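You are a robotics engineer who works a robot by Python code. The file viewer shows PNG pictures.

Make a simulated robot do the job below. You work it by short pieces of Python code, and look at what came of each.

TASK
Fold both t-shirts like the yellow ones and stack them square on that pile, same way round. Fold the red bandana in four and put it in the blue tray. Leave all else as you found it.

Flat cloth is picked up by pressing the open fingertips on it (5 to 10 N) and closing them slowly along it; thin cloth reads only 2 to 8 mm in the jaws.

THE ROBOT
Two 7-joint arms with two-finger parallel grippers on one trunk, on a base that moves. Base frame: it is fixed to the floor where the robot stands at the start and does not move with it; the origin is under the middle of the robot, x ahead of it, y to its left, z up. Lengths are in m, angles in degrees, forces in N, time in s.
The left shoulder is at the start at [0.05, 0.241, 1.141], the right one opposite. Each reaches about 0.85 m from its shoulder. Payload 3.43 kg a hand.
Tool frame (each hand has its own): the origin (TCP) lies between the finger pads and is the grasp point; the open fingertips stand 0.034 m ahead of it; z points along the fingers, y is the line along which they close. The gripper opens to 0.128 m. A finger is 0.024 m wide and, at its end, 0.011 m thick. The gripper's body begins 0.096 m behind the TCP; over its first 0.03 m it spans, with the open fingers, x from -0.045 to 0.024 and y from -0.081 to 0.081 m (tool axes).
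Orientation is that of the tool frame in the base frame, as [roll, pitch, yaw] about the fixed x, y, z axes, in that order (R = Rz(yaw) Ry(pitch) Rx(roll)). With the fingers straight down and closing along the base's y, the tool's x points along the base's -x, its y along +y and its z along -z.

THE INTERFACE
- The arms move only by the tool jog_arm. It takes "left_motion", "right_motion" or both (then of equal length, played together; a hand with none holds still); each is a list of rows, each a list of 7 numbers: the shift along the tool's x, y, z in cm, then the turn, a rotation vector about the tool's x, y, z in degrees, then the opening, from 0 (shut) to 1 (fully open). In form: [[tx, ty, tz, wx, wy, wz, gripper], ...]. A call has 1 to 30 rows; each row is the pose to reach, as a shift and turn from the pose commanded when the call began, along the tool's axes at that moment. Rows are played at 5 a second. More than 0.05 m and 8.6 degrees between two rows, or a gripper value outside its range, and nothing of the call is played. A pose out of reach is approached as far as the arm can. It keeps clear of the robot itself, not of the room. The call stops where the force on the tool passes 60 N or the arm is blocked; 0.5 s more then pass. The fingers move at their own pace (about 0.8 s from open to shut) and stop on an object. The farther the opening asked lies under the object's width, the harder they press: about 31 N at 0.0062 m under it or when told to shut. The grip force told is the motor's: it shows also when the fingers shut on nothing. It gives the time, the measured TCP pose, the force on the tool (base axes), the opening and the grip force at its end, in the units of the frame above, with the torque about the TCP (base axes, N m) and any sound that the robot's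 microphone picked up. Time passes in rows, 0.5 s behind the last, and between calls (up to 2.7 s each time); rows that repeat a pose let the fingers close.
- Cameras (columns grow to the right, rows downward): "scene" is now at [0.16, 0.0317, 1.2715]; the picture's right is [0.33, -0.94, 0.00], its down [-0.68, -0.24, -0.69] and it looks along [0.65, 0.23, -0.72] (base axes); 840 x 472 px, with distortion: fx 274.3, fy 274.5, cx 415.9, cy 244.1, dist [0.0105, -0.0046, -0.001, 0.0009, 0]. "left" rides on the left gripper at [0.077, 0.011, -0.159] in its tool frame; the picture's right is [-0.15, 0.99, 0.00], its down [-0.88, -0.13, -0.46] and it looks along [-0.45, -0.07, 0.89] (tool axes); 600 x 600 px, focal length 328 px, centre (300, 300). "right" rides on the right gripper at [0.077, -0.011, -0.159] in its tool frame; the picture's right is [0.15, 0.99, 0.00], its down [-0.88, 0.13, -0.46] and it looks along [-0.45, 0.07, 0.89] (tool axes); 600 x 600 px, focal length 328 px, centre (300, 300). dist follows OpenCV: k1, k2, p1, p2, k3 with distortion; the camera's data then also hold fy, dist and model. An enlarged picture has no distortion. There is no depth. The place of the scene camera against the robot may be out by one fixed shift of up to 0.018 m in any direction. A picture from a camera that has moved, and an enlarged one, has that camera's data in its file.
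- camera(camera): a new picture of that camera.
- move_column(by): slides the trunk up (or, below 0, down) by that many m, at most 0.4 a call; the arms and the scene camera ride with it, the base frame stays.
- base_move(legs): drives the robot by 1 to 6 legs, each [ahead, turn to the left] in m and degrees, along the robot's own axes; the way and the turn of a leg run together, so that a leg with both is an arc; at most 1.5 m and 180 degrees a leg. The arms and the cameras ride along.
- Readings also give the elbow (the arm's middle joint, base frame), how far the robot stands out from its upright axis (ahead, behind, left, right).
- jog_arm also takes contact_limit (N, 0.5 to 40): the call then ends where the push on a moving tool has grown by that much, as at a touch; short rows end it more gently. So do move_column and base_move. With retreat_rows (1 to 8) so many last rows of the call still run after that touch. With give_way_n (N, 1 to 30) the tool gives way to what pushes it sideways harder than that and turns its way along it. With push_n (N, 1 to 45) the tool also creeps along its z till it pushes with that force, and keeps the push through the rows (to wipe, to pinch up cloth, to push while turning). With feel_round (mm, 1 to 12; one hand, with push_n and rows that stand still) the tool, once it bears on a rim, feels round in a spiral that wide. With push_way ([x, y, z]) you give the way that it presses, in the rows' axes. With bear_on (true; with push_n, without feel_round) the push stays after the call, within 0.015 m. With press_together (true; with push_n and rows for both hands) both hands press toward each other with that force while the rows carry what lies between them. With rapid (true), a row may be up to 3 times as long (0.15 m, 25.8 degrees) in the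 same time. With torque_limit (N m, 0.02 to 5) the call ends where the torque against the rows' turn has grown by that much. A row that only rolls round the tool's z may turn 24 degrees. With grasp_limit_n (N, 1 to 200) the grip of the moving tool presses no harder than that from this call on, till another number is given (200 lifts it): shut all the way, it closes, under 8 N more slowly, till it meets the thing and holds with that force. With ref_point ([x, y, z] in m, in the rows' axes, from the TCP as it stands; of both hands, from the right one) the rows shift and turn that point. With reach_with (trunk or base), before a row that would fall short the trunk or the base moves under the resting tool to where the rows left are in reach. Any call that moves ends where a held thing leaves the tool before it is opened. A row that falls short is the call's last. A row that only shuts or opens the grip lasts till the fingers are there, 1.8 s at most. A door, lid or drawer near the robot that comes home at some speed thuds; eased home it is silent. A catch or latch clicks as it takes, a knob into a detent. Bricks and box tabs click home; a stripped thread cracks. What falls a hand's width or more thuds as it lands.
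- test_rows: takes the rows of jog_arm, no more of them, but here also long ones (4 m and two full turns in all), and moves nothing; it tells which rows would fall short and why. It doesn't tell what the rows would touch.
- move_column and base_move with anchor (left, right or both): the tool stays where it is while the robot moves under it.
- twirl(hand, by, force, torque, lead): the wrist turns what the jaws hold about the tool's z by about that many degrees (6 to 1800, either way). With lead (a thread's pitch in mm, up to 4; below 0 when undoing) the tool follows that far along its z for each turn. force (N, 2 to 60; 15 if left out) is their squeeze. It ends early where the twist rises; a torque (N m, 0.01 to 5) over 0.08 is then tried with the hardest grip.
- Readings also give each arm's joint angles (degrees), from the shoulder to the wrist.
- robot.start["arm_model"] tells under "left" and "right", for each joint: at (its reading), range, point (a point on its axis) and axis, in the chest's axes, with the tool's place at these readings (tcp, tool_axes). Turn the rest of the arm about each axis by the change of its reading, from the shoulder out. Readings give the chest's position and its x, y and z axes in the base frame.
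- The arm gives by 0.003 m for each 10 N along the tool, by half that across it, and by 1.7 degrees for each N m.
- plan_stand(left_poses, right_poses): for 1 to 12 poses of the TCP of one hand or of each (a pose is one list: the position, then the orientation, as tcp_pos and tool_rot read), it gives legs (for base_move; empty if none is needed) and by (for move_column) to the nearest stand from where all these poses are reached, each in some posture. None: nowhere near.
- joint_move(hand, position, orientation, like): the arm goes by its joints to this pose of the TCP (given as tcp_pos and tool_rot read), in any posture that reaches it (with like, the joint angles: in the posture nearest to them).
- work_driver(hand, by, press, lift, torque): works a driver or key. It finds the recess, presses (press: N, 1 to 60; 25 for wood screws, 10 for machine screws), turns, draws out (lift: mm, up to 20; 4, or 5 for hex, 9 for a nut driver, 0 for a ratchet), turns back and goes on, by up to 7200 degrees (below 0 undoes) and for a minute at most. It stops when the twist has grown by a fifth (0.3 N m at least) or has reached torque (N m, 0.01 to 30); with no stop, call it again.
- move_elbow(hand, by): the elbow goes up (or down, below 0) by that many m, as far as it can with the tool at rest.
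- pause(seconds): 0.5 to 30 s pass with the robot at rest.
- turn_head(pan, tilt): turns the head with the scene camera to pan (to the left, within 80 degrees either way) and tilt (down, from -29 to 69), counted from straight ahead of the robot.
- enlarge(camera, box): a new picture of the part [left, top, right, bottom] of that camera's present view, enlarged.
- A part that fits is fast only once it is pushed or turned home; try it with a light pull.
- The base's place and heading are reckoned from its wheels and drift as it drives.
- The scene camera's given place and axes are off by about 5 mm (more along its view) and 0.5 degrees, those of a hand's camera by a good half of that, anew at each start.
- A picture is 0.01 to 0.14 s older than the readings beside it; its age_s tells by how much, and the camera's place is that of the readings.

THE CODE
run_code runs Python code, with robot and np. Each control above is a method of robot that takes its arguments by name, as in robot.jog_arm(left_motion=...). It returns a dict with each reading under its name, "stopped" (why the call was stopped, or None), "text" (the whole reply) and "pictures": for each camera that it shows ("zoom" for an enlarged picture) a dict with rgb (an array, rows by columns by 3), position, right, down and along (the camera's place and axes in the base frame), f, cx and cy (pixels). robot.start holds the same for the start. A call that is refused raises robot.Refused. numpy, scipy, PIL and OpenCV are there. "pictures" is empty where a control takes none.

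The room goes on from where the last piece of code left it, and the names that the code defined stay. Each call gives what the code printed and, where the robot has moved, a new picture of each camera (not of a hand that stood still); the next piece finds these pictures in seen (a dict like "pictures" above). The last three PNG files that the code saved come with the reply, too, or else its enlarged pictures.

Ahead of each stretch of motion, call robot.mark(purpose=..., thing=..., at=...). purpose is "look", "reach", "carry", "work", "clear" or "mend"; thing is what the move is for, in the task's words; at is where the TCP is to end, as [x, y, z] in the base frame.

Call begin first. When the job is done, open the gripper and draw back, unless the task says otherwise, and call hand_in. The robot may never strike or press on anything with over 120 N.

Request:
begin()

```text
The code runs in /workdir/runs/start0.
t: 0.0
left_tcp_pos: [0.4302, 0.4002, 0.9617]
left_tool_rot: [-179.9, 0.1, 180.0]
left_force: [0.0, 0.0, 0.0]
left_ft_torque: [0.0, 0.0, 0.0]
left_gripper_width: 0.1281
left_grip_force: 0.0
left_joint angles: [61.3, 66.5, -43.0, 101.8, 82.7, -111.8, 29.3]
left_elbow: [0.1769, 0.52, 1.088]
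right_tcp_pos: [0.3036, -0.02, 1.0051]
right_tool_rot: [-180.0, 0.0, -179.9]
right_force: [0.0, 0.0, 0.0]
right_ft_torque: [0.0, 0.0, 0.0]
right_gripper_width: 0.1281
right_grip_force: 0.1
right_joint angles: [87.4, 13.6, -67.8, 117.4, -82.0, 110.3, -75.4]
right_elbow: [0.356, -0.296, 1.135]
trunk travel left (down, up): [-0.312, 0.089]
robot x, y, heading: [-0.0015, 0.0014, -0.0]
stands out: [0.48, 0.28, 0.59, 0.36]
chest position: [0.0, -0.0, 1.1408]
chest axes: [[1.0, 0.0, 0.0], [0.0, 1.0, 0.0], [0.0, 0.0, 1.0]]
head pan, tilt: [19.4, 46.0]
at 0 s; pictures: scene, right, left
```

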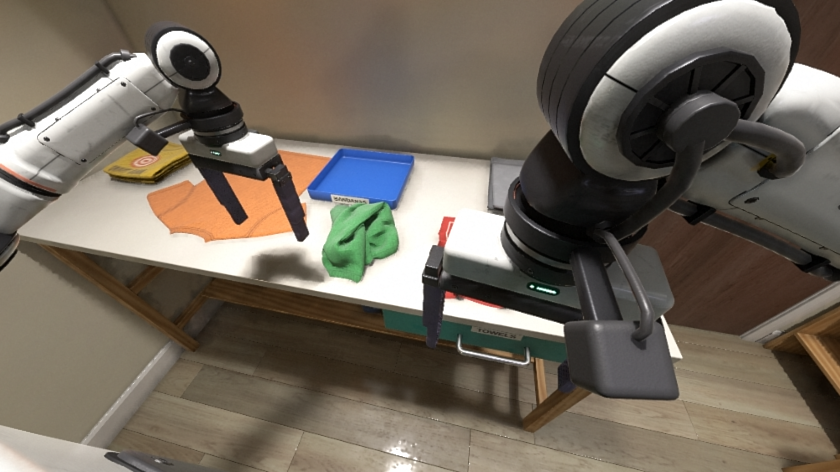

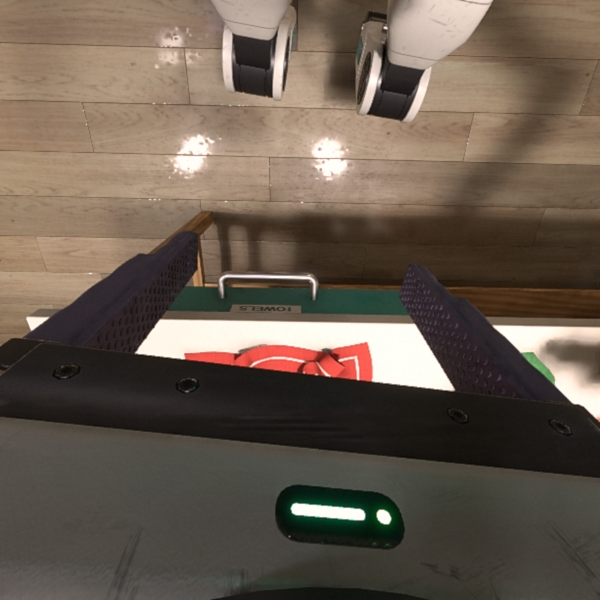

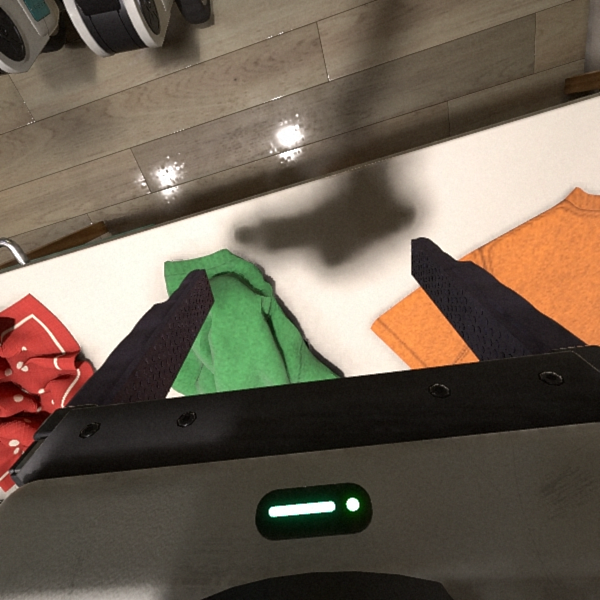

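```python
print(robot.start.keys())
for k,v in robot.start.items():
    if k not in ('pictures','text'): print(k, v)
from PIL import Image
p=robot.start['pictures']['scene']
print({k:v for k,v in p.items() if k!='rgb'})
a=robot.enlarge(camera='scene', box=[80,110,260,230])
b=robot.enlarge(camera='scene', box=[230,120,490,300])
c=robot.enlarge(camera='scene', box=[0,60,420,300])
```

```text
dict_keys(['stopped', 'text', 't', 'left_tcp_pos', 'left_tool_rot', 'left_force', 'left_ft_torque', 'left_gripper_width', 'left_grip_force', 'left_joint angles', 'left_elbow', 'right_tcp_pos', 'right_tool_rot', 'right_force', 'right_ft_torque', 'right_gripper_width', 'right_grip_force', 'right_joint angles', 'right_elbow', 'trunk travel left (down, up)', 'robot x, y, heading', 'stands out', 'chest position', 'chest axes', 'head pan, tilt', 'pictures', 'arm_model'])
stopped None
t 0.0
left_tcp_pos [0.4302, 0.4002, 0.9617]
left_tool_rot [-179.9, 0.1, 180.0]
left_force [0.0, 0.0, 0.0]
left_ft_torque [0.0, 0.0, 0.0]
left_gripper_width 0.1281
left_grip_force 0.0
left_joint angles [61.3, 66.5, -43.0, 101.8, 82.7, -111.8, 29.3]
left_elbow [0.1769, 0.52, 1.088]
right_tcp_pos [0.3036, -0.02, 1.0051]
right_tool_rot [-180.0, 0.0, -179.9]
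right_force [0.0, 0.0, 0.0]
right_ft_torque [0.0, 0.0, 0.0]
right_gripper_width 0.1281
right_grip_force 0.1
right_joint angles [87.4, 13.6, -67.8, 117.4, -82.0, 110.3, -75.4]
right_elbow [0.356, -0.296, 1.135]
trunk travel left (down, up) [-0.312, 0.089]
robot x, y, heading [-0.0015, 0.0014, -0.0]
stands out [0.48, 0.28, 0.59, 0.36]
chest position [0.0, -0.0, 1.1408]
chest axes [[1.0, 0.0, 0.0], [0.0, 1.0, 0.0], [0.0, 0.0, 1.0]]
head pan, tilt [19.4, 46.0]
arm_model {'left': {'at': [61.26, 66.46, -42.96, 101.81, 82.7, -111.81, 29.29], 'range': [[-66.0, 170.0], [-23.0, 147.0], [-147.0, 147.0], [2.0, 144.0], [-164.0, 164.0], [-115.0, 115.0], [-172.0, 172.0]], 'point': [[0.05, 0.1768, 0.0], [0.05, 0.2412, 0.0], [0.0826, 0.3264, -0.0179], [0.1766, 0.5199, -0.0527], [0.2648, 0.4931, -0.0193], [0.4298, 0.4005, 0.0569], [0.4299, 0.4004, 0.0019]], 'axis': [[0.0, -1.0, 0.0], [0.4809, 0.0, 0.8768], [-0.3502, -0.9168, 0.1921], [0.2605, -0.2923, -0.9202], [-0.809, 0.4541, -0.3732], [-0.4896, -0.872, 0.0002], [-0.0016, 0.0011, 1.0]], 'slides': [False, False, False, False, False, False, False], 'tcp': [0.4302, 0.4002, -0.1791], 'tool_axes': [[-1.0, 0.0004, -0.0016], [0.0004, 1.0, -0.0011], [0.0016, -0.0011, -1.0]]}, 'right': {'at': [87.41, 13.61, -67.8, 117.37, -81.99, 110.32, -75.37], 'range': [[-66.0, 170.0], [-23.0, 147.0], [-147.0, 147.0], [2.0, 144.0], [-164.0, 164.0], [-115.0, 115.0], [-172.0, 172.0]], 'point': [[0.05, -0.1767, 0.0], [0.05, -0.2411, 0.0], [0.1403, -0.263, -0.0041], [0.3557, -0.2961, -0.0063], [0.3522, -0.2049, 0.0296], [0.3037, -0.0198, 0.1003], [0.3037, -0.0199, 0.0453]], 'axis': [[0.0, -1.0, 0.0], [-0.0452, 0.0, -0.999], [0.9709, -0.2353, -0.044], [-0.047, -0.3673, 0.9289], [-0.238, 0.9073, 0.3467], [-0.9672, -0.254, 0.0007], [-0.0005, -0.0008, -1.0]], 'slides':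 [False, False, False, False, False, False, False], 'tcp': [0.3036, -0.02, -0.1357], 'tool_axes': [[-1.0, -0.0015, 0.0005], [-0.0015, 1.0, -0.0008], [-0.0005, -0.0008, -1.0]]}}
{'position': array([0.16  , 0.0317, 1.2715]), 'right': array([ 0.3322, -0.9432,  0.    ]), 'down': array([-0.6788, -0.2391, -0.6944]), 'along': array([ 0.6549,  0.2307, -0.7196]), 'f': 274.3, 'cx': 415.9, 'cy': 244.1, 'fy': 274.5, 'dist': array([ 0.0105, -0.0046, -0.001 ,  0.0009,  0.    ]), 'model': 'radial', 'age_s': 0.038}
at 0 s; pictures: 002_zoom.png, 003_zoom.png, 004_zoom.png
```

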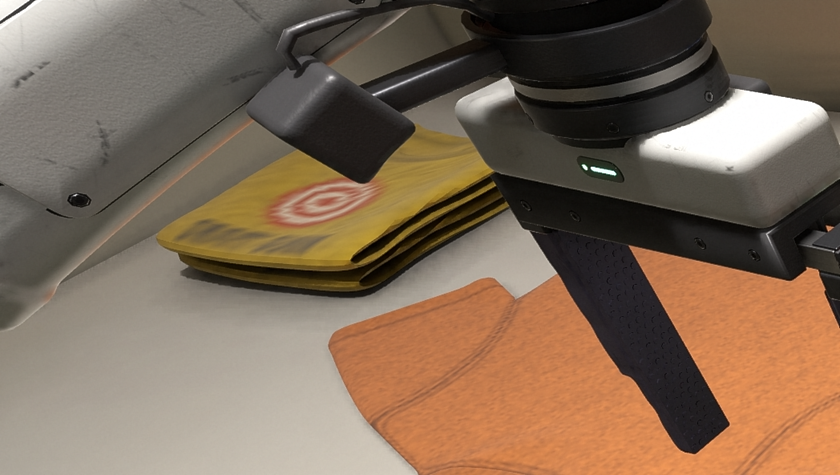

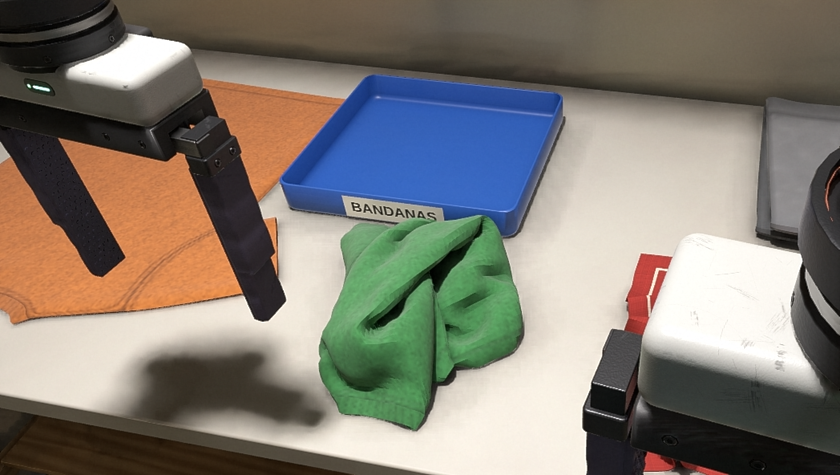

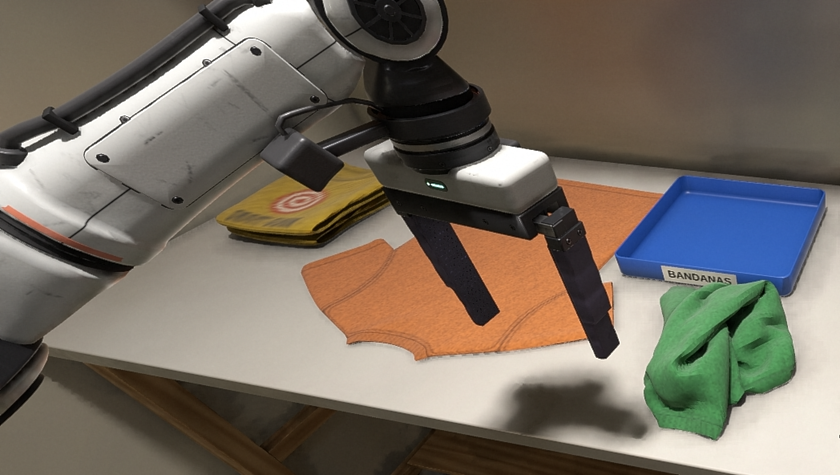

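```python
import cv2, numpy as np
from PIL import Image, ImageDraw
from scipy.spatial.transform import Rotation as Rot
np.set_printoptions(precision=4, suppress=True, linewidth=160)
def ray(p,u,v):
    fy=p.get('fy',p['f'])
    if p.get('dist') is not None and np.any(p.get('dist')):
        K=np.array([[p['f'],0,p['cx']],[0,fy,p['cy']],[0,0,1.]])
        x,y=cv2.undistortPoints(np.array([[[u,v]]],float),K,np.array(p['dist'],float))[0,0]
    else:
        x,y=(u-p['cx'])/p['f'],(v-p['cy'])/fy
    d=x*np.array(p['right'])+y*np.array(p['down'])+np.array(p['along'])
    return np.array(p['position']),d/np.linalg.norm(d)
def onz(p,u,v,z):
    o,d=ray(p,u,v); return o+d*(z-o[2])/d[2]
def proj(p,P):
    P=np.asarray(P,float); q=P-np.array(p['position'])
    X=q@np.array(p['right']);Y=q@np.array(p['down']);Z=q@np.array(p['along'])
    x=X/Z;y=Y/Z
    if p.get('dist') is not None:
        k1,k2,p1,p2,k3=p['dist']; r2=x*x+y*y; f=1+k1*r2+k2*r2**2+k3*r2**3
        x,y=x*f+2*p1*x*y+p2*(r2+2*x*x), y*f+p1*(r2+2*y*y)+2*p2*x*y
    return np.stack([p['f']*x+p['cx'],p.get('fy',p['f'])*y+p['cy']],-1),Z
def tri(*obs):
    A=np.zeros((3,3));b=np.zeros(3);R=[]
    for p,u,v in obs:
        o,d=ray(p,u,v);M=np.eye(3)-np.outer(d,d);A+=M;b+=M@o;R.append((o,M))
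    X=np.linalg.solve(A,b)
    return X,[float(np.linalg.norm(M@(X-o))) for o,M in R]
S0=robot.start['pictures']
zb=b['pictures']['zoom']; za=a['pictures']['zoom']; zc=c['pictures']['zoom']
print({k:v for k,v in zb.items() if k!='rgb'})
print('sleeve corner',tri((zb,275,292),(S0['left'],372,327)))
print('neck',tri((zb,14,323),(S0['left'],577,187)))
print('green',tri((zb,416,430),(S0['left'],165,262)))
print('red',tri((S0['right'],367,342),(S0['left'],29,293)))
print('table corner', tri((S0['scene'],682,357),(S0['right'],26,318)))
```

```text
{'position': array([0.16  , 0.0317, 1.2715]), 'right': array([ 0.3322, -0.9432,  0.    ]), 'down': array([-0.6788, -0.2391, -0.6944]), 'along': array([ 0.6549,  0.2307, -0.7196]), 'f': 725.1, 'cx': 567.4, 'cy': 326.7, 'age_s': 0.038}
sleeve corner (array([0.5552, 0.4663, 0.7952]), [0.008861716561049275, 0.00886171656104952])
neck (array([0.4369, 0.674 , 0.7865]), [0.003515463356113779, 0.003515463356114025])
green (array([0.4468, 0.2581, 0.8   ]), [0.004633380801504662, 0.004633380801504704])
red (array([0.4642, 0.0953, 0.7969]), [0.0009648693278897021, 0.0009648693278897021])
table corner (array([ 0.3723, -0.2054,  0.9643]), [0.0007110815271923083, 0.0007110815271922072])
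at 0 s; pictures: none, as the robot has not moved
```

```python
ZT=0.79
def ortho(p,x0,x1,y0,y1,z=None,res=0.001,grid=0.1,name=None,pts=None):
    # picture: up = +x, left = +y
    z=ZT if z is None else z
    xs=np.arange(x1,x0,-res);ys=np.arange(y1,y0,-res)
    Y,X=np.meshgrid(ys,xs)
    P=np.stack([X,Y,np.full_like(X,z)],-1)
    uv,Z=proj(p,P)
    uv[Z<=0.01]=-100
    im=cv2.remap(np.ascontiguousarray(p['rgb']),uv[...,0].astype(np.float32),uv[...,1].astype(np.float32),cv2.INTER_CUBIC)
    im=np.ascontiguousarray(im)
    if grid:
        ov=im.copy()
        for x in np.arange(np.ceil(x0/grid)*grid,x1,grid):
            r=int(round((x1-x)/res));cv2.line(ov,(0,r),(im.shape[1],r),(0,255,255),1)
        for y in np.arange(np.ceil(y0/grid)*grid,y1,grid):
            c_=int(round((y1-y)/res));cv2.line(ov,(c_,0),(c_,im.shape[0]),(0,255,255),1)
        im=cv2.addWeighted(ov,0.35,im,0.65,0)
        for x in np.arange(np.ceil(x0/grid)*grid,x1,grid):
            r=int(round((x1-x)/res));cv2.putText(im,'%.2f'%x,(2,r-2),0,0.4,(0,0,255),1,cv2.LINE_AA)
        for y in np.arange(np.ceil(y0/grid)*grid,y1,grid):
            c_=int(round((y1-y)/res));cv2.putText(im,'%.2f'%y,(c_+2,12),0,0.4,(0,0,255),1,cv2.LINE_AA)
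    if pts is not None:
        for q in pts: cv2.circle(im,(int(round((y1-q[1])/res)),int(round((x1-q[0])/res))),3,(255,0,255),-1)
    if name: Image.fromarray(im).save(name)
    return im
ortho(S0['scene'],0.2,1.2,-0.6,1.5,res=0.0015,name='o1.png');
ortho(zc,0.2,1.2,0,1.5,res=0.0012,name='o2.png');
```

```text
at 0 s; pictures: o1.png, o2.png
```

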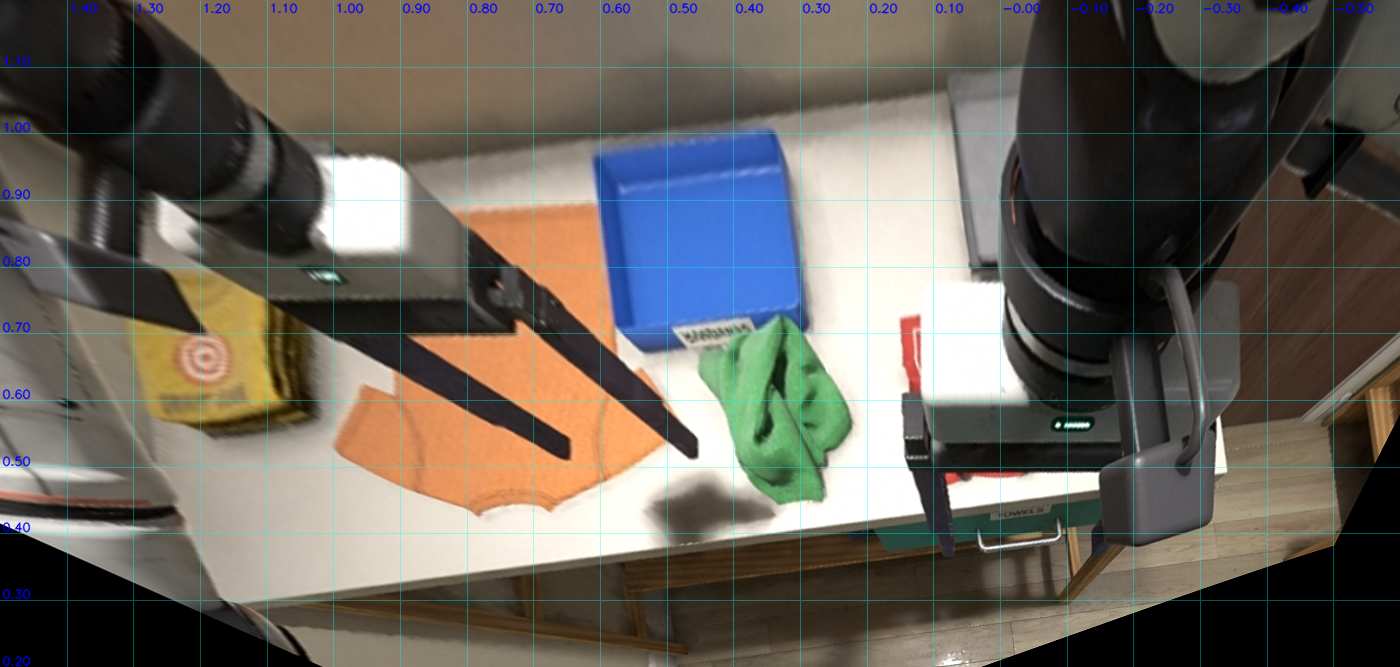

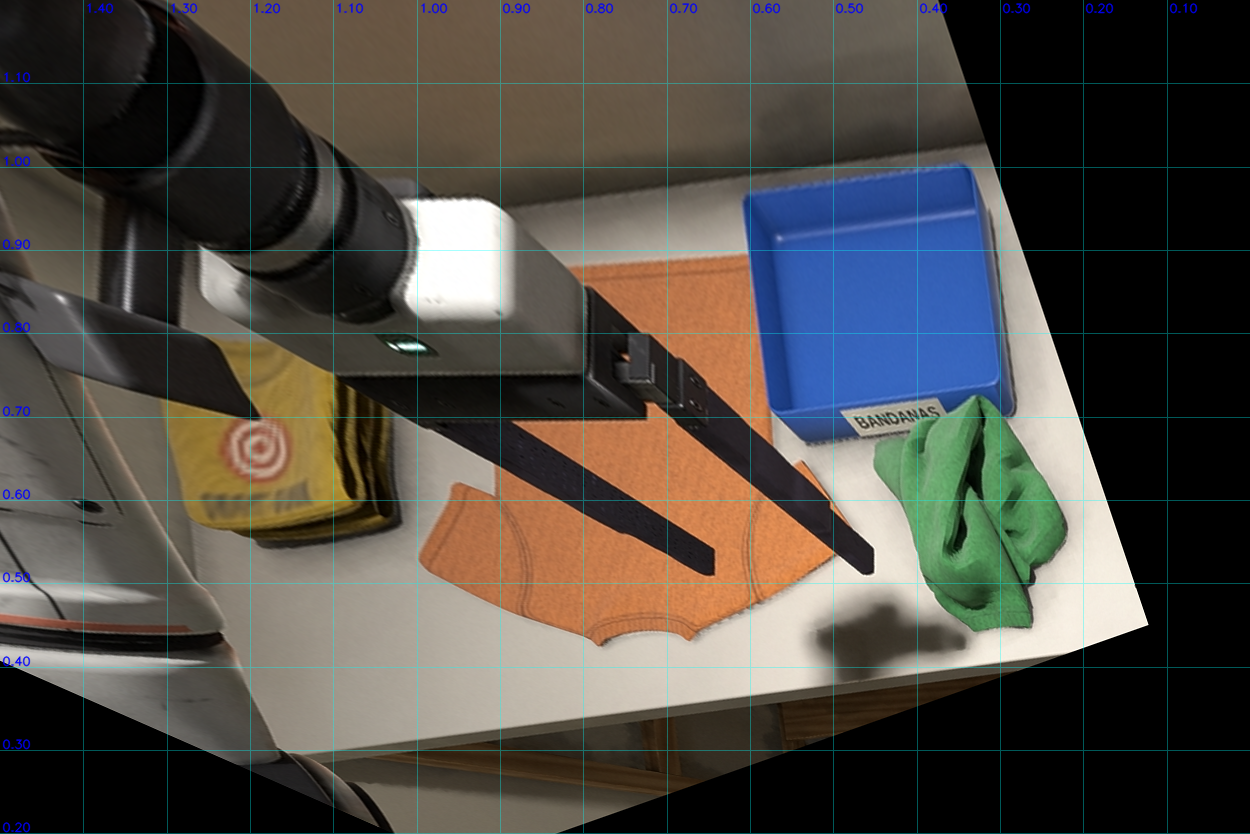

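```python
robot.mark(purpose='look', thing='yellow pile and the floor beside the table', at=[0.43,0.40,0.96])
r=robot.turn_head(pan=72, tilt=45)
print(r['text'])
ortho(S0['right'],-0.4,0.7,-0.6,0.6,z=0.0,res=0.0015,name='floor.png');
```

```text
t: 1.6
left_tcp_pos: [0.4302, 0.4002, 0.9617]
left_tool_rot: [-179.9, 0.1, 180.0]
left_force: [0.0, 0.1, 0.1]
left_ft_torque: [-0.01, 0.02, 0.03]
left_gripper_width: 0.1281
left_grip_force: 0.1
left_joint angles: [61.3, 66.5, -43.0, 101.8, 82.7, -111.8, 29.3]
left_elbow: [0.1769, 0.52, 1.088]
right_tcp_pos: [0.3036, -0.02, 1.0051]
right_tool_rot: [-180.0, 0.0, -179.9]
right_force: [0.6, 0.0, 0.4]
right_ft_torque: [-0.04, 0.13, -0.02]
right_gripper_width: 0.1281
right_grip_force: 0.0
right_joint angles: [87.4, 13.6, -67.8, 117.4, -82.0, 110.3, -75.4]
right_elbow: [0.356, -0.296, 1.135]
trunk travel left (down, up): [-0.312, 0.089]
robot x, y, heading: [-0.0015, 0.0014, -0.0]
stands out: [0.48, 0.28, 0.59, 0.36]
chest position: [0.0, -0.0, 1.1408]
chest axes: [[1.0, 0.0, 0.0], [0.0, 1.0, 0.0], [0.0, 0.0, 1.0]]
head pan, tilt: [72.1, 45.1]
at 2 s; pictures: scene, floor.png
```

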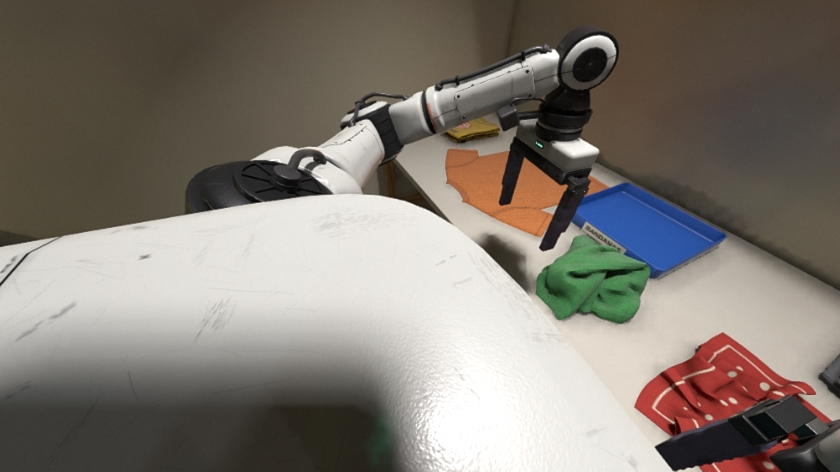

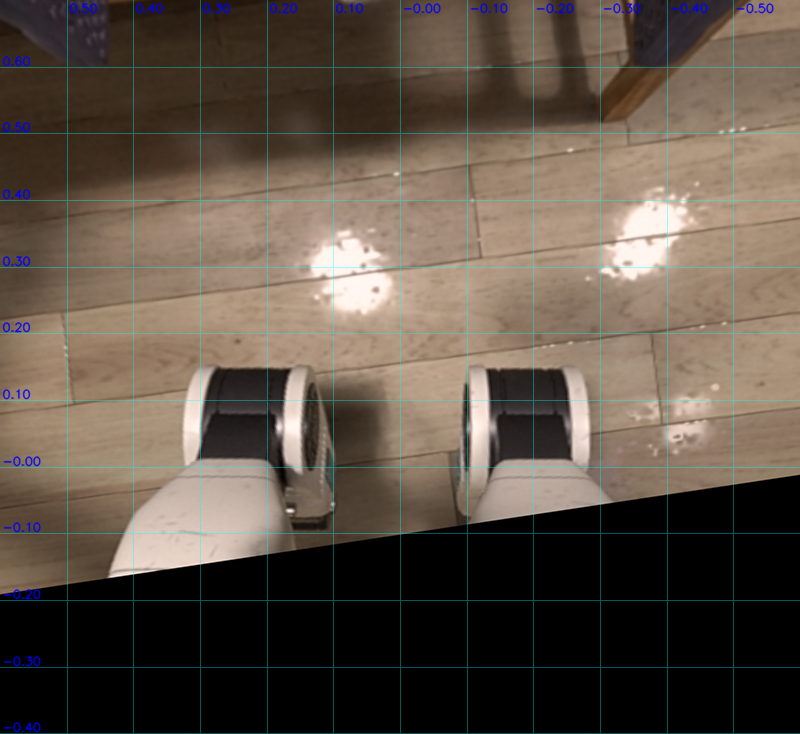

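```python
S1=seen['scene']
for uv in [(105,447),(165,375),(197,350),(222,305),(527,428)]:
    print(uv,onz(S0['scene'],*uv,0.0))
for uv in [(682,357),(20,238),(420,312),(280,140),(490,158)]:
    print(uv,onz(S0['scene'],*uv,ZT))
e1=robot.enlarge(camera='scene', box=[600,300,840,472])['pictures']['zoom']
e2=robot.enlarge(camera='scene', box=[410,90,550,170])['pictures']['zoom']
e3=robot.enlarge(camera='scene', box=[500,215,700,335])['pictures']['zoom']
```

```text
(105, 447) [-0.0718  1.1898  0.    ]
(165, 375) [0.1944 1.2151 0.    ]
(197, 350) [0.3259 1.1774 0.    ]
(222, 305) [0.5529 1.2588 0.    ]
(527, 428) [ 0.5204 -0.3003  0.    ]
(682, 357) [ 0.4941 -0.34    0.79  ]
(20, 238) [0.2884 1.1233 0.79  ]
(420, 312) [0.4257 0.1168 0.79  ]
(280, 140) [0.9465 0.8603 0.79  ]
(490, 158) [1.0766 0.081  0.79  ]
at 2 s; pictures: 007_zoom.png, 008_zoom.png, 009_zoom.png
```

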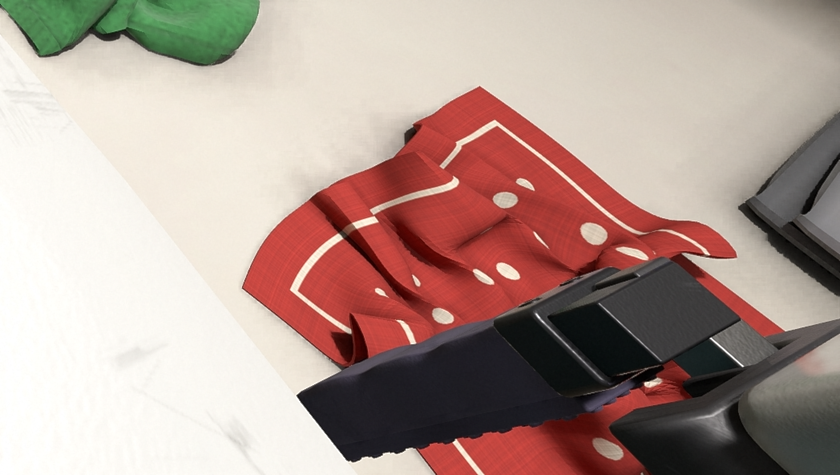

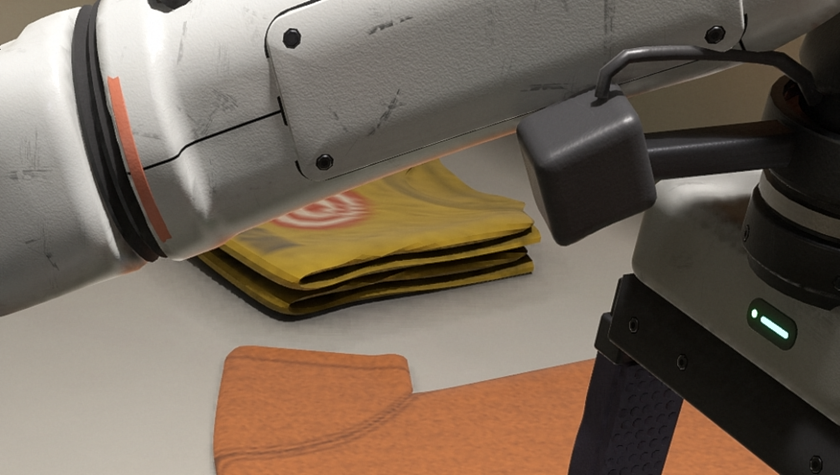

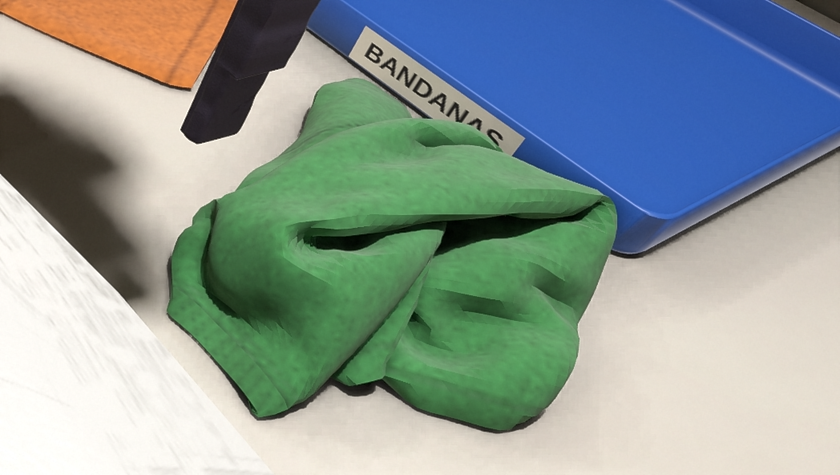

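```python
from scipy.optimize import least_squares
AM=robot.start['arm_model']
def fk(h,q):
    m=AM[h];R=np.eye(3);t=np.zeros(3);pts=[]
    for i in range(7):
        p=np.array(m['point'][i]);a=np.array(m['axis'][i]);a=a/np.linalg.norm(a)
        pts.append(R@p+t)
        Ri=Rot.from_rotvec(a*np.radians(q[i]-m['at'][i])).as_matrix()
        t=R@(p-Ri@p)+t;R=R@Ri
    return R@np.array(m['tcp'])+t,R@np.array(m['tool_axes']).T,np.array(pts)
for h in ('left','right'):
    p,R,pts=fk(h,AM[h]['at']);print(p,R,np.linalg.norm(pts[3]-pts[1]),np.linalg.norm(pts[5]-pts[3]))
    for e in (2,10,20,30): 
        q=list(AM[h]['at']);q[3]=e;_,_,pts=fk(h,q);print(e,np.linalg.norm(pts[5]-pts[1]))
TH=np.radians(7.4)
RT=Rot.from_euler('z',TH).as_matrix()
def B(u,v,z=0): return RT@np.array([u,v,z])
def T(p): return RT.T@np.array(p)
for n,uv in dict(slvL_far=(489,277),slvL_near=(329,338),pitL=(516,298)).items(): print(n,T(onz(za,*uv,ZT)))
for n,uv in dict(neckL=(347,343),neckR=(417,360),slvR_far=(612,283),hemR=(662,194)).items(): print(n,T(onz(zc,*uv,ZT)))
print('pile near right top',[T(x) if i==0 else x for i,x in enumerate(tri((za,350,267),(e2,298,288)))])
for z in (0.82,0.83,0.84): print(z,[T(onz(za,*uv,z)) for uv in [(350,267),(157,240)]],T(onz(e2,527,208,z)))
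print([T(onz(za,*uv,ZT)) for uv in [(362,296),(183,277)]],T(onz(e2,533,274,ZT)))
for n,uv in dict(t1=(290,210),t2=(512,237),t3=(565,118)).items(): print(n,T(onz(zb,*uv,ZT)))
```

```text
[ 0.4302  0.4002 -0.1791] [[-1.      0.0004  0.0016]
 [ 0.0004  1.     -0.0011]
 [-0.0016 -0.0011 -1.    ]] 0.3106099483274804 0.30063060389787327
2 0.610533659262733
10 0.6110965674634147
20 0.6076156928103537
30 0.5995117606695257
[ 0.3036 -0.02   -0.1357] [[-1.     -0.0015 -0.0005]
 [-0.0015  1.     -0.0008]
 [ 0.0005 -0.0008 -1.    ]] 0.3106721422979537 0.30068130969516543
2 0.610652014513918
10 0.6112069031556396
20 0.6077152553653921
30 0.5995997951317527
slvL_far [0.7389 0.8647 0.79  ]
slvL_near [0.645  0.9182 0.79  ]
pitL [0.7183 0.8219 0.79  ]
neckL [0.5231 0.721  0.79  ]
neckR [0.5153 0.6108 0.79  ]
slvR_far [0.7092 0.4478 0.79  ]
hemR [0.9638 0.4842 0.79  ]
pile near right top [array([0.6974, 0.9321, 0.8155]), [0.0004786579338360013, 0.00047865793383559415]]
0.82 [array([0.6928, 0.924 , 0.82  ]), array([0.6935, 1.1029, 0.82  ])] [0.8996 0.9631 0.82  ]
0.83 [array([0.6811, 0.9038, 0.83  ]), array([0.6818, 1.0787, 0.83  ])] [0.8822 0.9436 0.83  ]
0.84 [array([0.6694, 0.8836, 0.84  ]), array([0.67  , 1.0545, 0.84  ])] [0.8648 0.9241 0.84  ]
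[array([0.6959, 0.9407, 0.79  ]), array([0.6885, 1.1017, 0.79  ])] [0.8864 0.9287 0.79  ]
t1 [0.7275 0.4407 0.79  ]
t2 [0.7329 0.1914 0.79  ]
t3 [0.979  0.1875 0.79  ]
at 2 s; pictures: none, as the robot has not moved
```

```python
from scipy.interpolate import PchipInterpolator, CubicSpline
from scipy.spatial.transform import Slerp
ST=dict(r)   # last readings
GR={'left':1.0,'right':1.0}
def upd(r,show=True):
    global ST
    ST=dict(r)
    if show:
        print('t',r['t'],'stopped:',r['stopped'])
        for h in ('left','right'):
            print(' ',h,'T',T(r[h+'_tcp_pos']),'rot',r[h+'_tool_rot'],'F',r[h+'_force'],'w',r[h+'_gripper_width'],'gf',r[h+'_grip_force'],'elbT',T(r[h+'_elbow']),'q',r[h+'_joint angles'])
        known=set(robot.start.keys())
        ex=[l for l in r['text'].split('\n') if l.split(':')[0] not in known]
        if ex: print('  >>',ex)
    return r
def cur(h):
    "pose in table frame"
    return T(ST[h+'_tcp_pos']), RT.T@Rot.from_euler('xyz',ST[h+'_tool_rot'],degrees=True).as_matrix()
R0=np.array([[-1.,0,0],[0,1,0],[0,0,-1]])
def ori(yaw=0,tilt=0,side=0):
    "yaw: turn about vertical; tilt: fingers swing toward the yaw direction (about closing axis); side: fingers swing to the left of it"
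    return Rot.from_euler('z',yaw,degrees=True).as_matrix()@Rot.from_euler('x',side,degrees=True).as_matrix()@Rot.from_euler('y',-tilt,degrees=True).as_matrix()@R0
def ease(n,a=0.25):
    t=np.linspace(0,1,2001); v=np.minimum(1,np.minimum(t/a,(1-t)/a))*0.85+0.15
    s=np.cumsum(v);s=(s-s[0])/(s[-1]-s[0]); return np.interp(np.arange(1,n+1)/n,t,s)
def sample(h,wps,knots,s):
    p0,Ra=cur(h)
    P=np.array([p0]+[np.array(w[0],float) for w in wps]);Rs=[Ra]
    G=[GR[h]]
    for w in wps:
        Rs.append(w[1] if len(w)>1 and w[1] is not None else Rs[-1]); G.append(w[2] if len(w)>2 and w[2] is not None else G[-1])
    pos=PchipInterpolator(knots,P)(s) if len(P)>2 else P[0]+np.outer(s,P[1]-P[0])
    rr=Slerp(knots,Rot.from_matrix(np.array(Rs)))(np.clip(s,0,1)).as_matrix()
    return pos,rr,np.interp(s,knots,G)
def seglen(h,wps,vs,va):
    p,Ra=cur(h);L=[]
    for w in wps:
        Rb=w[1] if len(w)>1 and w[1] is not None else Ra
        L.append(max(np.linalg.norm(np.array(w[0])-p)/vs,np.degrees(Rot.from_matrix(Ra.T@Rb).magnitude())/va,0.3));p=np.array(w[0]);Ra=Rb
    return np.array(L)
def torows(h,pos,rr,g):
    p0,Ra=cur(h)
    return [[*map(float,100*Ra.T@(p-p0)),*map(float,np.degrees(Rot.from_matrix(Ra.T@R).as_rotvec())),float(np.clip(x,0,1))] for p,R,x in zip(pos,rr,g)]
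def plan(left=None,right=None,vs=0.04,va=7.5,a=0.2):
    W={h:w for h,w in (('left',left),('right',right)) if w}
    Ls={h:seglen(h,w,vs,va) for h,w in W.items()}
    if len(W)==2 and len(left)==len(right):
        m=np.maximum(Ls['left'],Ls['right']);Ls={h:m for h in W}
    n=max(2,int(np.ceil(max(l.sum() for l in Ls.values())*1.1)))
    while True:
        s=ease(n,a);out={};ok=True
        for h,w in W.items():
            k=np.r_[0,np.cumsum(Ls[h])]/Ls[h].sum();k[-1]=1
            pos,rr,g=sample(h,w,k,s);out[h]=(pos,rr,g)
            p0,Ra=cur(h);PP=np.vstack([p0,pos]);RR=Rot.from_matrix(np.concatenate([[Ra],rr]))
            if np.linalg.norm(np.diff(PP,axis=0),axis=1).max()>min(0.048,vs*1.35) or np.degrees((RR[:-1].inv()*RR[1:]).magnitude()).max()>8.4: ok=False
        if ok: return out
        n+=1
def test(left=None,right=None,**k):
    out=plan(left,right,**k);n=len(next(iter(out.values()))[0])
    idx=np.unique(np.round(np.linspace(0,n-1,min(n,30))).astype(int))
    r=robot.test_rows(**{h+'_motion':torows(h,*[x[idx] for x in v]) for h,v in out.items()})
    print(n,'rows:',r['text'][:900]);return r
def go(left=None,right=None,vs=0.04,va=7.5,a=0.2,show=True,hold=0,**kw):
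    out=plan(left,right,vs,va,a)
    if hold: out={h:tuple(np.concatenate([x]+[x[-1:]]*hold) for x in v) for h,v in out.items()}
    n=len(next(iter(out.values()))[0]);nc=int(np.ceil(n/30));b=np.round(np.linspace(0,n,nc+1)).astype(int)
    for i in range(nc):
        r=robot.jog_arm(**{h+'_motion':torows(h,*[x[b[i]:b[i+1]] for x in v]) for h,v in out.items()},**kw)
        for h,v in out.items(): GR[h]=float(v[2][b[i+1]-1])
        upd(r,show and (i==nc-1 or bool(r['stopped'])))
        if r['stopped']: break
    return r
def ik(h,p,R,q0,w=1e-3):
    rg=np.array(AM[h]['range'])
    def f(q):
        pp,RR,_=fk(h,q); return np.r_[(pp-p)*10,Rot.from_matrix(RR.T@R).as_rotvec(),w*np.radians(q-q0)]
    s=least_squares(f,np.clip(q0,rg[:,0]+.1,rg[:,1]-.1),bounds=(rg[:,0],rg[:,1]));return s.x,np.linalg.norm(s.fun[:3])/10,np.degrees(np.linalg.norm(s.fun[3:6]))
for uv in [(5,267),(300,184),(595,98)]: print(T(onz(S0['left'],*uv,ZT)))
for uv in [(30,318),(130,319),(590,326)]: print(T(onz(S0['right'],*uv,ZT)))
Lr=[(T([0.42,0.27,0.95]),RT.T@ori(0,35))]
Rr=[(T([0.42,-0.27,0.95]),RT.T@ori(0,35))]
test(Lr,Rr);
for h,w in (('left',Lr),('right',Rr)):
    q=np.array(ST[h+'_joint angles']);o=plan(**{h:w})[h]
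    for p,R in zip(o[0],o[1]): q,e1_,e2_=ik(h,RT@p-[0,0,1.1408],RT@R,q)
    print(h,q,e1_,fk(h,q)[2][3]+[0,0,1.1408])
```

```text
[0.4412 0.0219 0.79  ]
[0.4461 0.3512 0.79  ]
[0.4476 0.6148 0.79  ]
[ 0.4468 -0.4125  0.79  ]
[ 0.4458 -0.2808  0.79  ]
[0.4448 0.3319 0.79  ]
8 rows: every row is in reach
left [ 47.8792  70.115  -43.7043 142.0328  54.7925 -88.3337  62.42  ] 6.8885394977053415e-09 [0.1476 0.528  1.0721]
right [  71.924    74.889   -70.0418  142.0244 -123.0315   81.0309 -112.6137] 7.687561342819064e-09 [ 0.1462 -0.5355  1.1166]
at 2 s; pictures: scene
```

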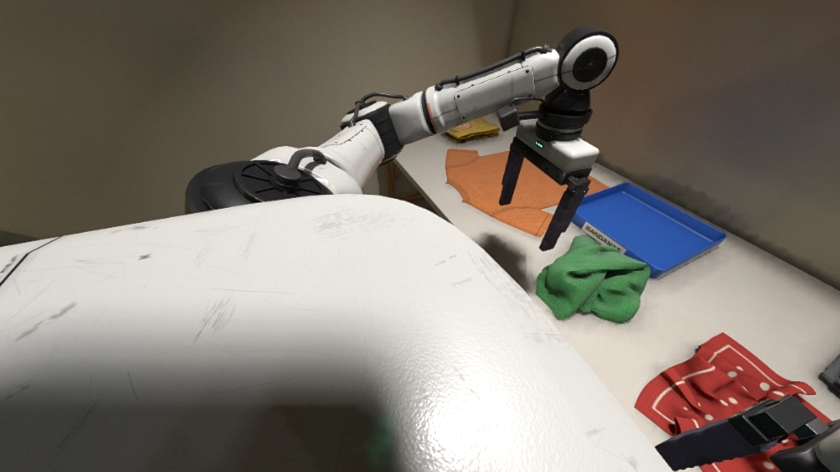

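```python
robot.mark(purpose='reach', thing='orange t-shirt', at=[0.45,0.29,0.96])
go([(T([0.45,0.29,0.96]),RT.T@ori(0,30))],[(T([0.45,-0.29,0.96]),RT.T@ori(0,30))])
upd(robot.move_elbow(hand='left',by=-0.12))
print(ST['stands out'])
upd(robot.turn_head(pan=0,tilt=48),False);
```

```text
t 3.9 stopped: None
  left T [0.4832 0.2296 0.9598] rot [180.0, 30.0, 179.9] F [-0.4, 1.4, 1.0] w 0.1281 gf 0.1 elbT [0.2291 0.4986 1.081 ] q [55.5, 68.4, -46.2, 131.6, 63.2, -89.5, 54.5]
  right T [ 0.4092 -0.3457  0.96  ] rot [-179.8, 29.8, -179.8] F [-0.4, -1.4, -1.6] w 0.1281 gf 0.1 elbT [ 0.087  -0.5488  1.14  ] q [88.2, 73.4, -82.8, 131.3, -112.3, 78.8, -120.6]
  >> ["left joints allow a turn about the tool's z of: [230.0, -130.0]", "right joints allow a turn about the tool's z of: [290.0, -50.0]"]
t 5.4 stopped: None
  left T [0.4835 0.2295 0.9599] rot [-179.9, 29.9, 179.9] F [0.5, 0.3, 0.5] w 0.1281 gf 0.0 elbT [0.2419 0.4264 0.96  ] q [31.7, 44.2, -12.2, 131.4, 48.4, -112.7, 38.5]
  right T [ 0.4089 -0.3452  0.96  ] rot [-179.7, 29.9, -179.9] F [-1.8, -0.2, 0.9] w 0.1281 gf 0.0 elbT [ 0.0882 -0.5479  1.14  ] q [88.2, 73.3, -82.8, 131.4, -112.4, 79.0, -120.4]
[0.48, 0.28, 0.53, 0.6]
at 7 s; pictures: scene, right, left
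```

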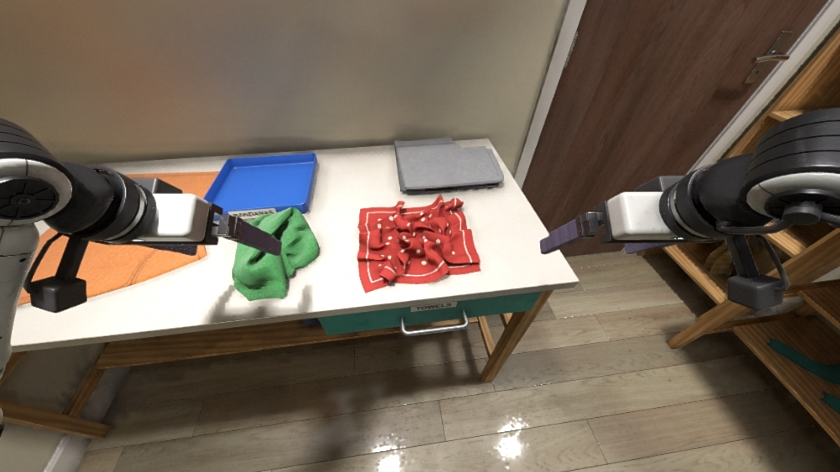

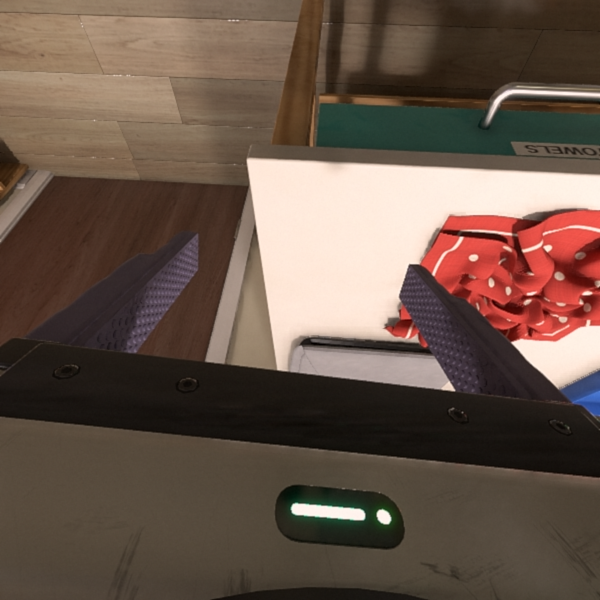

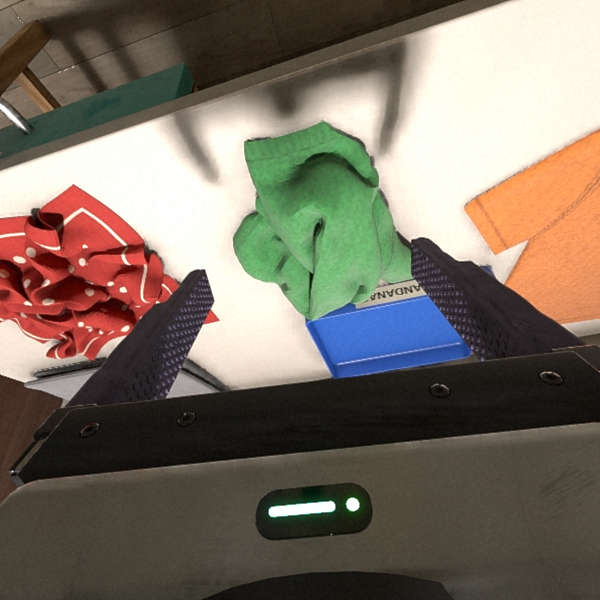

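```python
S2=dict(seen)
print('shelf leg',T(onz(S2['scene'],672,345,0)))
print('bandana corner',T(tri((S2['left'],73,184),(S0['left'],29,293),(S0['right'],367,342))[0]),tri((S2['left'],73,184),(S0['left'],29,293),(S0['right'],367,342))[1])
print('sleeve corner',T(tri((S2['left'],464,206),(S0['left'],372,327))[0]))
print('table corner',T(tri((S2['right'],247,157),(S0['right'],26,318))[0]), T(tri((S2['scene'],579,281),(S0['scene'],682,357))[0]))
f1=robot.enlarge(camera='scene', box=[330,180,510,300])['pictures']['zoom']
f2=robot.enlarge(camera='left', box=[210,100,440,330])['pictures']['zoom']
f3=robot.enlarge(camera='scene', box=[190,195,370,305])['pictures']['zoom']
```

```text
shelf leg [ 0.5157 -1.2666  0.    ]
bandana corner [0.4734 0.0348 0.7975] [0.0018289985773635316, 0.00013221573759907444, 0.001888933809333964]
sleeve corner [0.62   0.3885 0.7969]
table corner [ 0.4366 -0.4042  0.8029] [ 0.4522 -0.4112  0.7773]
at 7 s; pictures: 016_zoom.png, 017_zoom.png, 018_zoom.png
```

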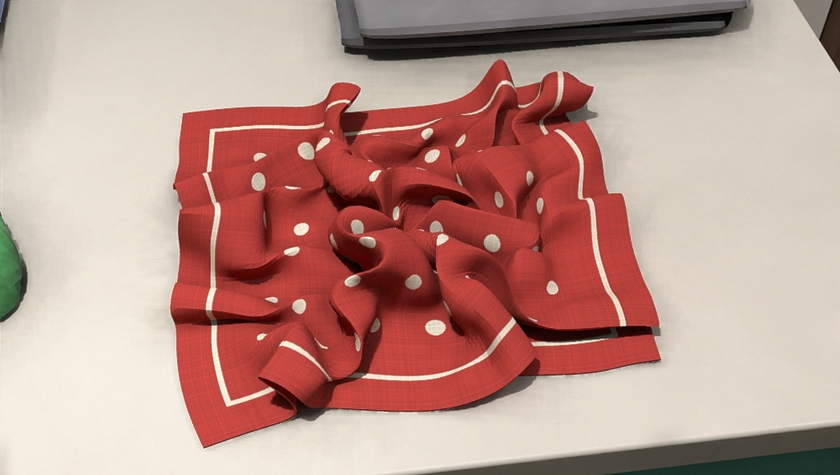

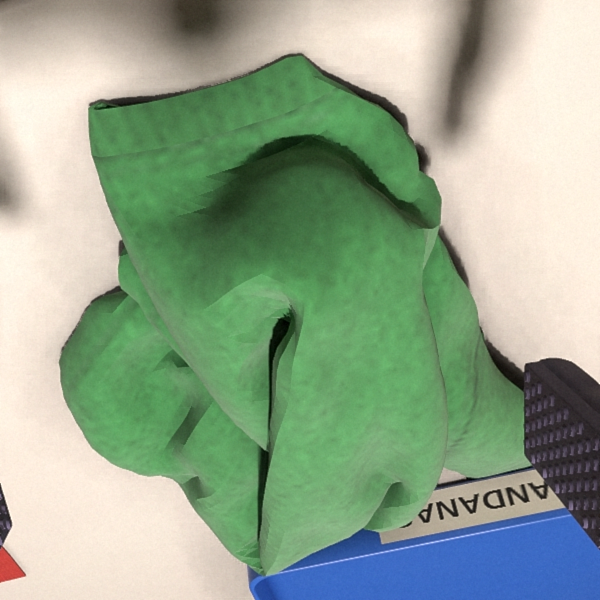

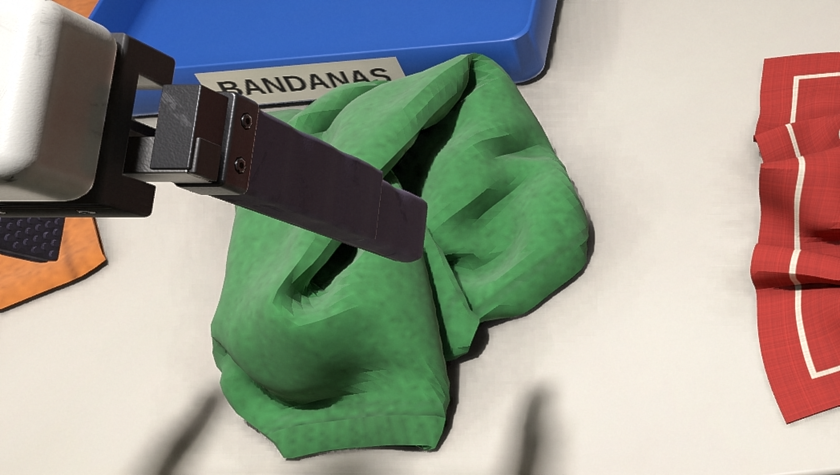

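```python
robot.mark(purpose='reach', thing='orange t-shirt', at=[0.46,0.99,0.96])
r=robot.base_move(legs=[[0,84.4],[0.408,0],[0.2*np.radians(47),-47]])
upd(r); print(r['robot x, y, heading'], T([*r['robot x, y, heading'][:2],0]), r['stands out'])
```

```text
t 15.8 stopped: None
  left T [0.399  1.0022 0.9596] rot [180.0, 29.9, -141.5] F [-0.1, 0.6, 1.0] w 0.1281 gf 0.0 elbT [0.0863 1.0063 0.96  ] q [31.8, 44.3, -12.4, 131.4, 48.3, -112.6, 38.6]
  right T [0.6989 0.5059 0.9605] rot [-179.7, 29.9, -141.3] F [-0.1, -1.3, -2.1] w 0.1281 gf 0.1 elbT [0.5747 0.1472 1.14  ] q [88.1, 73.4, -82.6, 131.5, -112.3, 79.1, -120.4]
[0.0928, 0.5375, 38.6] [0.1613 0.5211 0.    ] [0.48, 0.28, 0.53, 0.6]
at 16 s; pictures: scene, right, left
```

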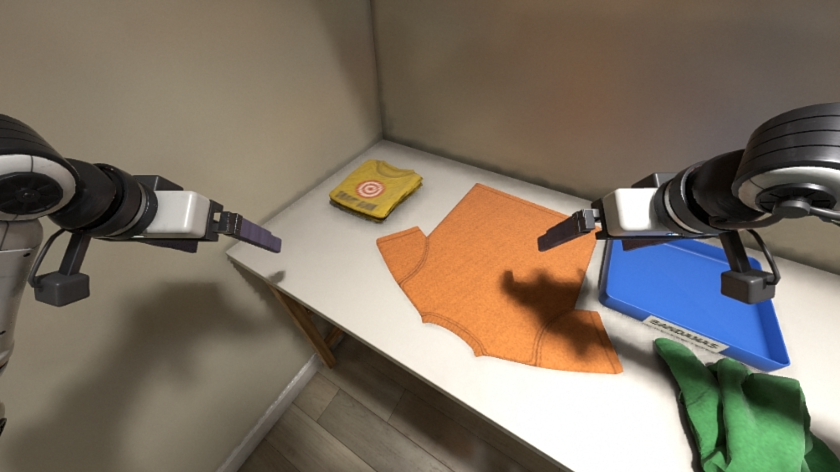

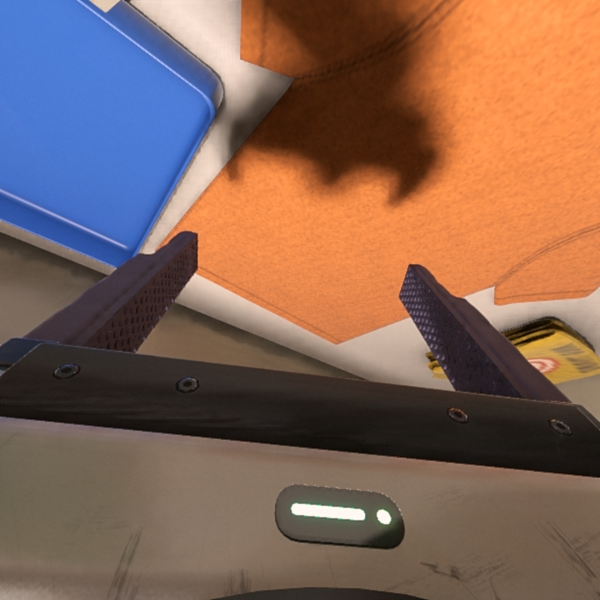

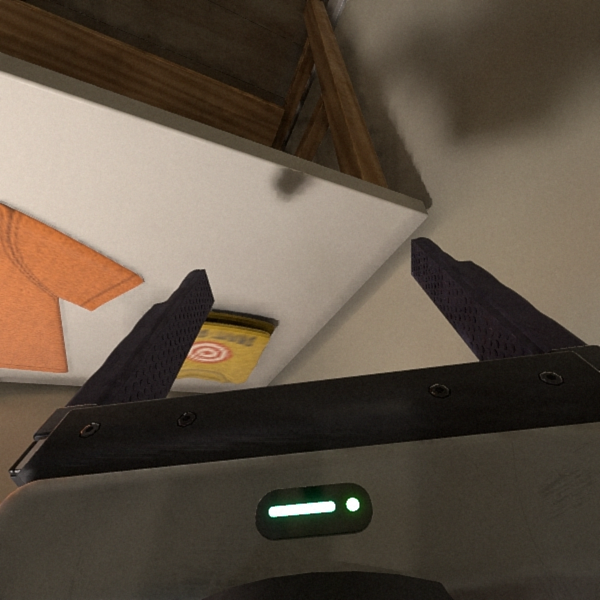

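```python
S3=dict(seen)
def toT(p):
    q=dict(p)
    for k in ('position','right','down','along'): q[k]=T(p[k])
    return q
def zoom(box,cam='scene'): return toT(robot.enlarge(camera=cam,box=[int(x) for x in box])['pictures']['zoom'])
def save(p,n): Image.fromarray(p['rgb']).save(n)
g1=zoom([305,150,445,229]); save(g1,'g1.png')
g2=zoom([320,140,680,390])
g3=zoom([170,290,300,420],'left')
ortho(g1,0.62,1.0,0.82,1.2,z=0.825,res=0.0005,grid=0.05,name='o1.png');
ortho(toT(S3['scene']),0.38,1.1,0.1,1.25,z=0.797,res=0.001,name='o2.png');
```

```text
at 16 s; pictures: g1.png, o1.png, o2.png
```

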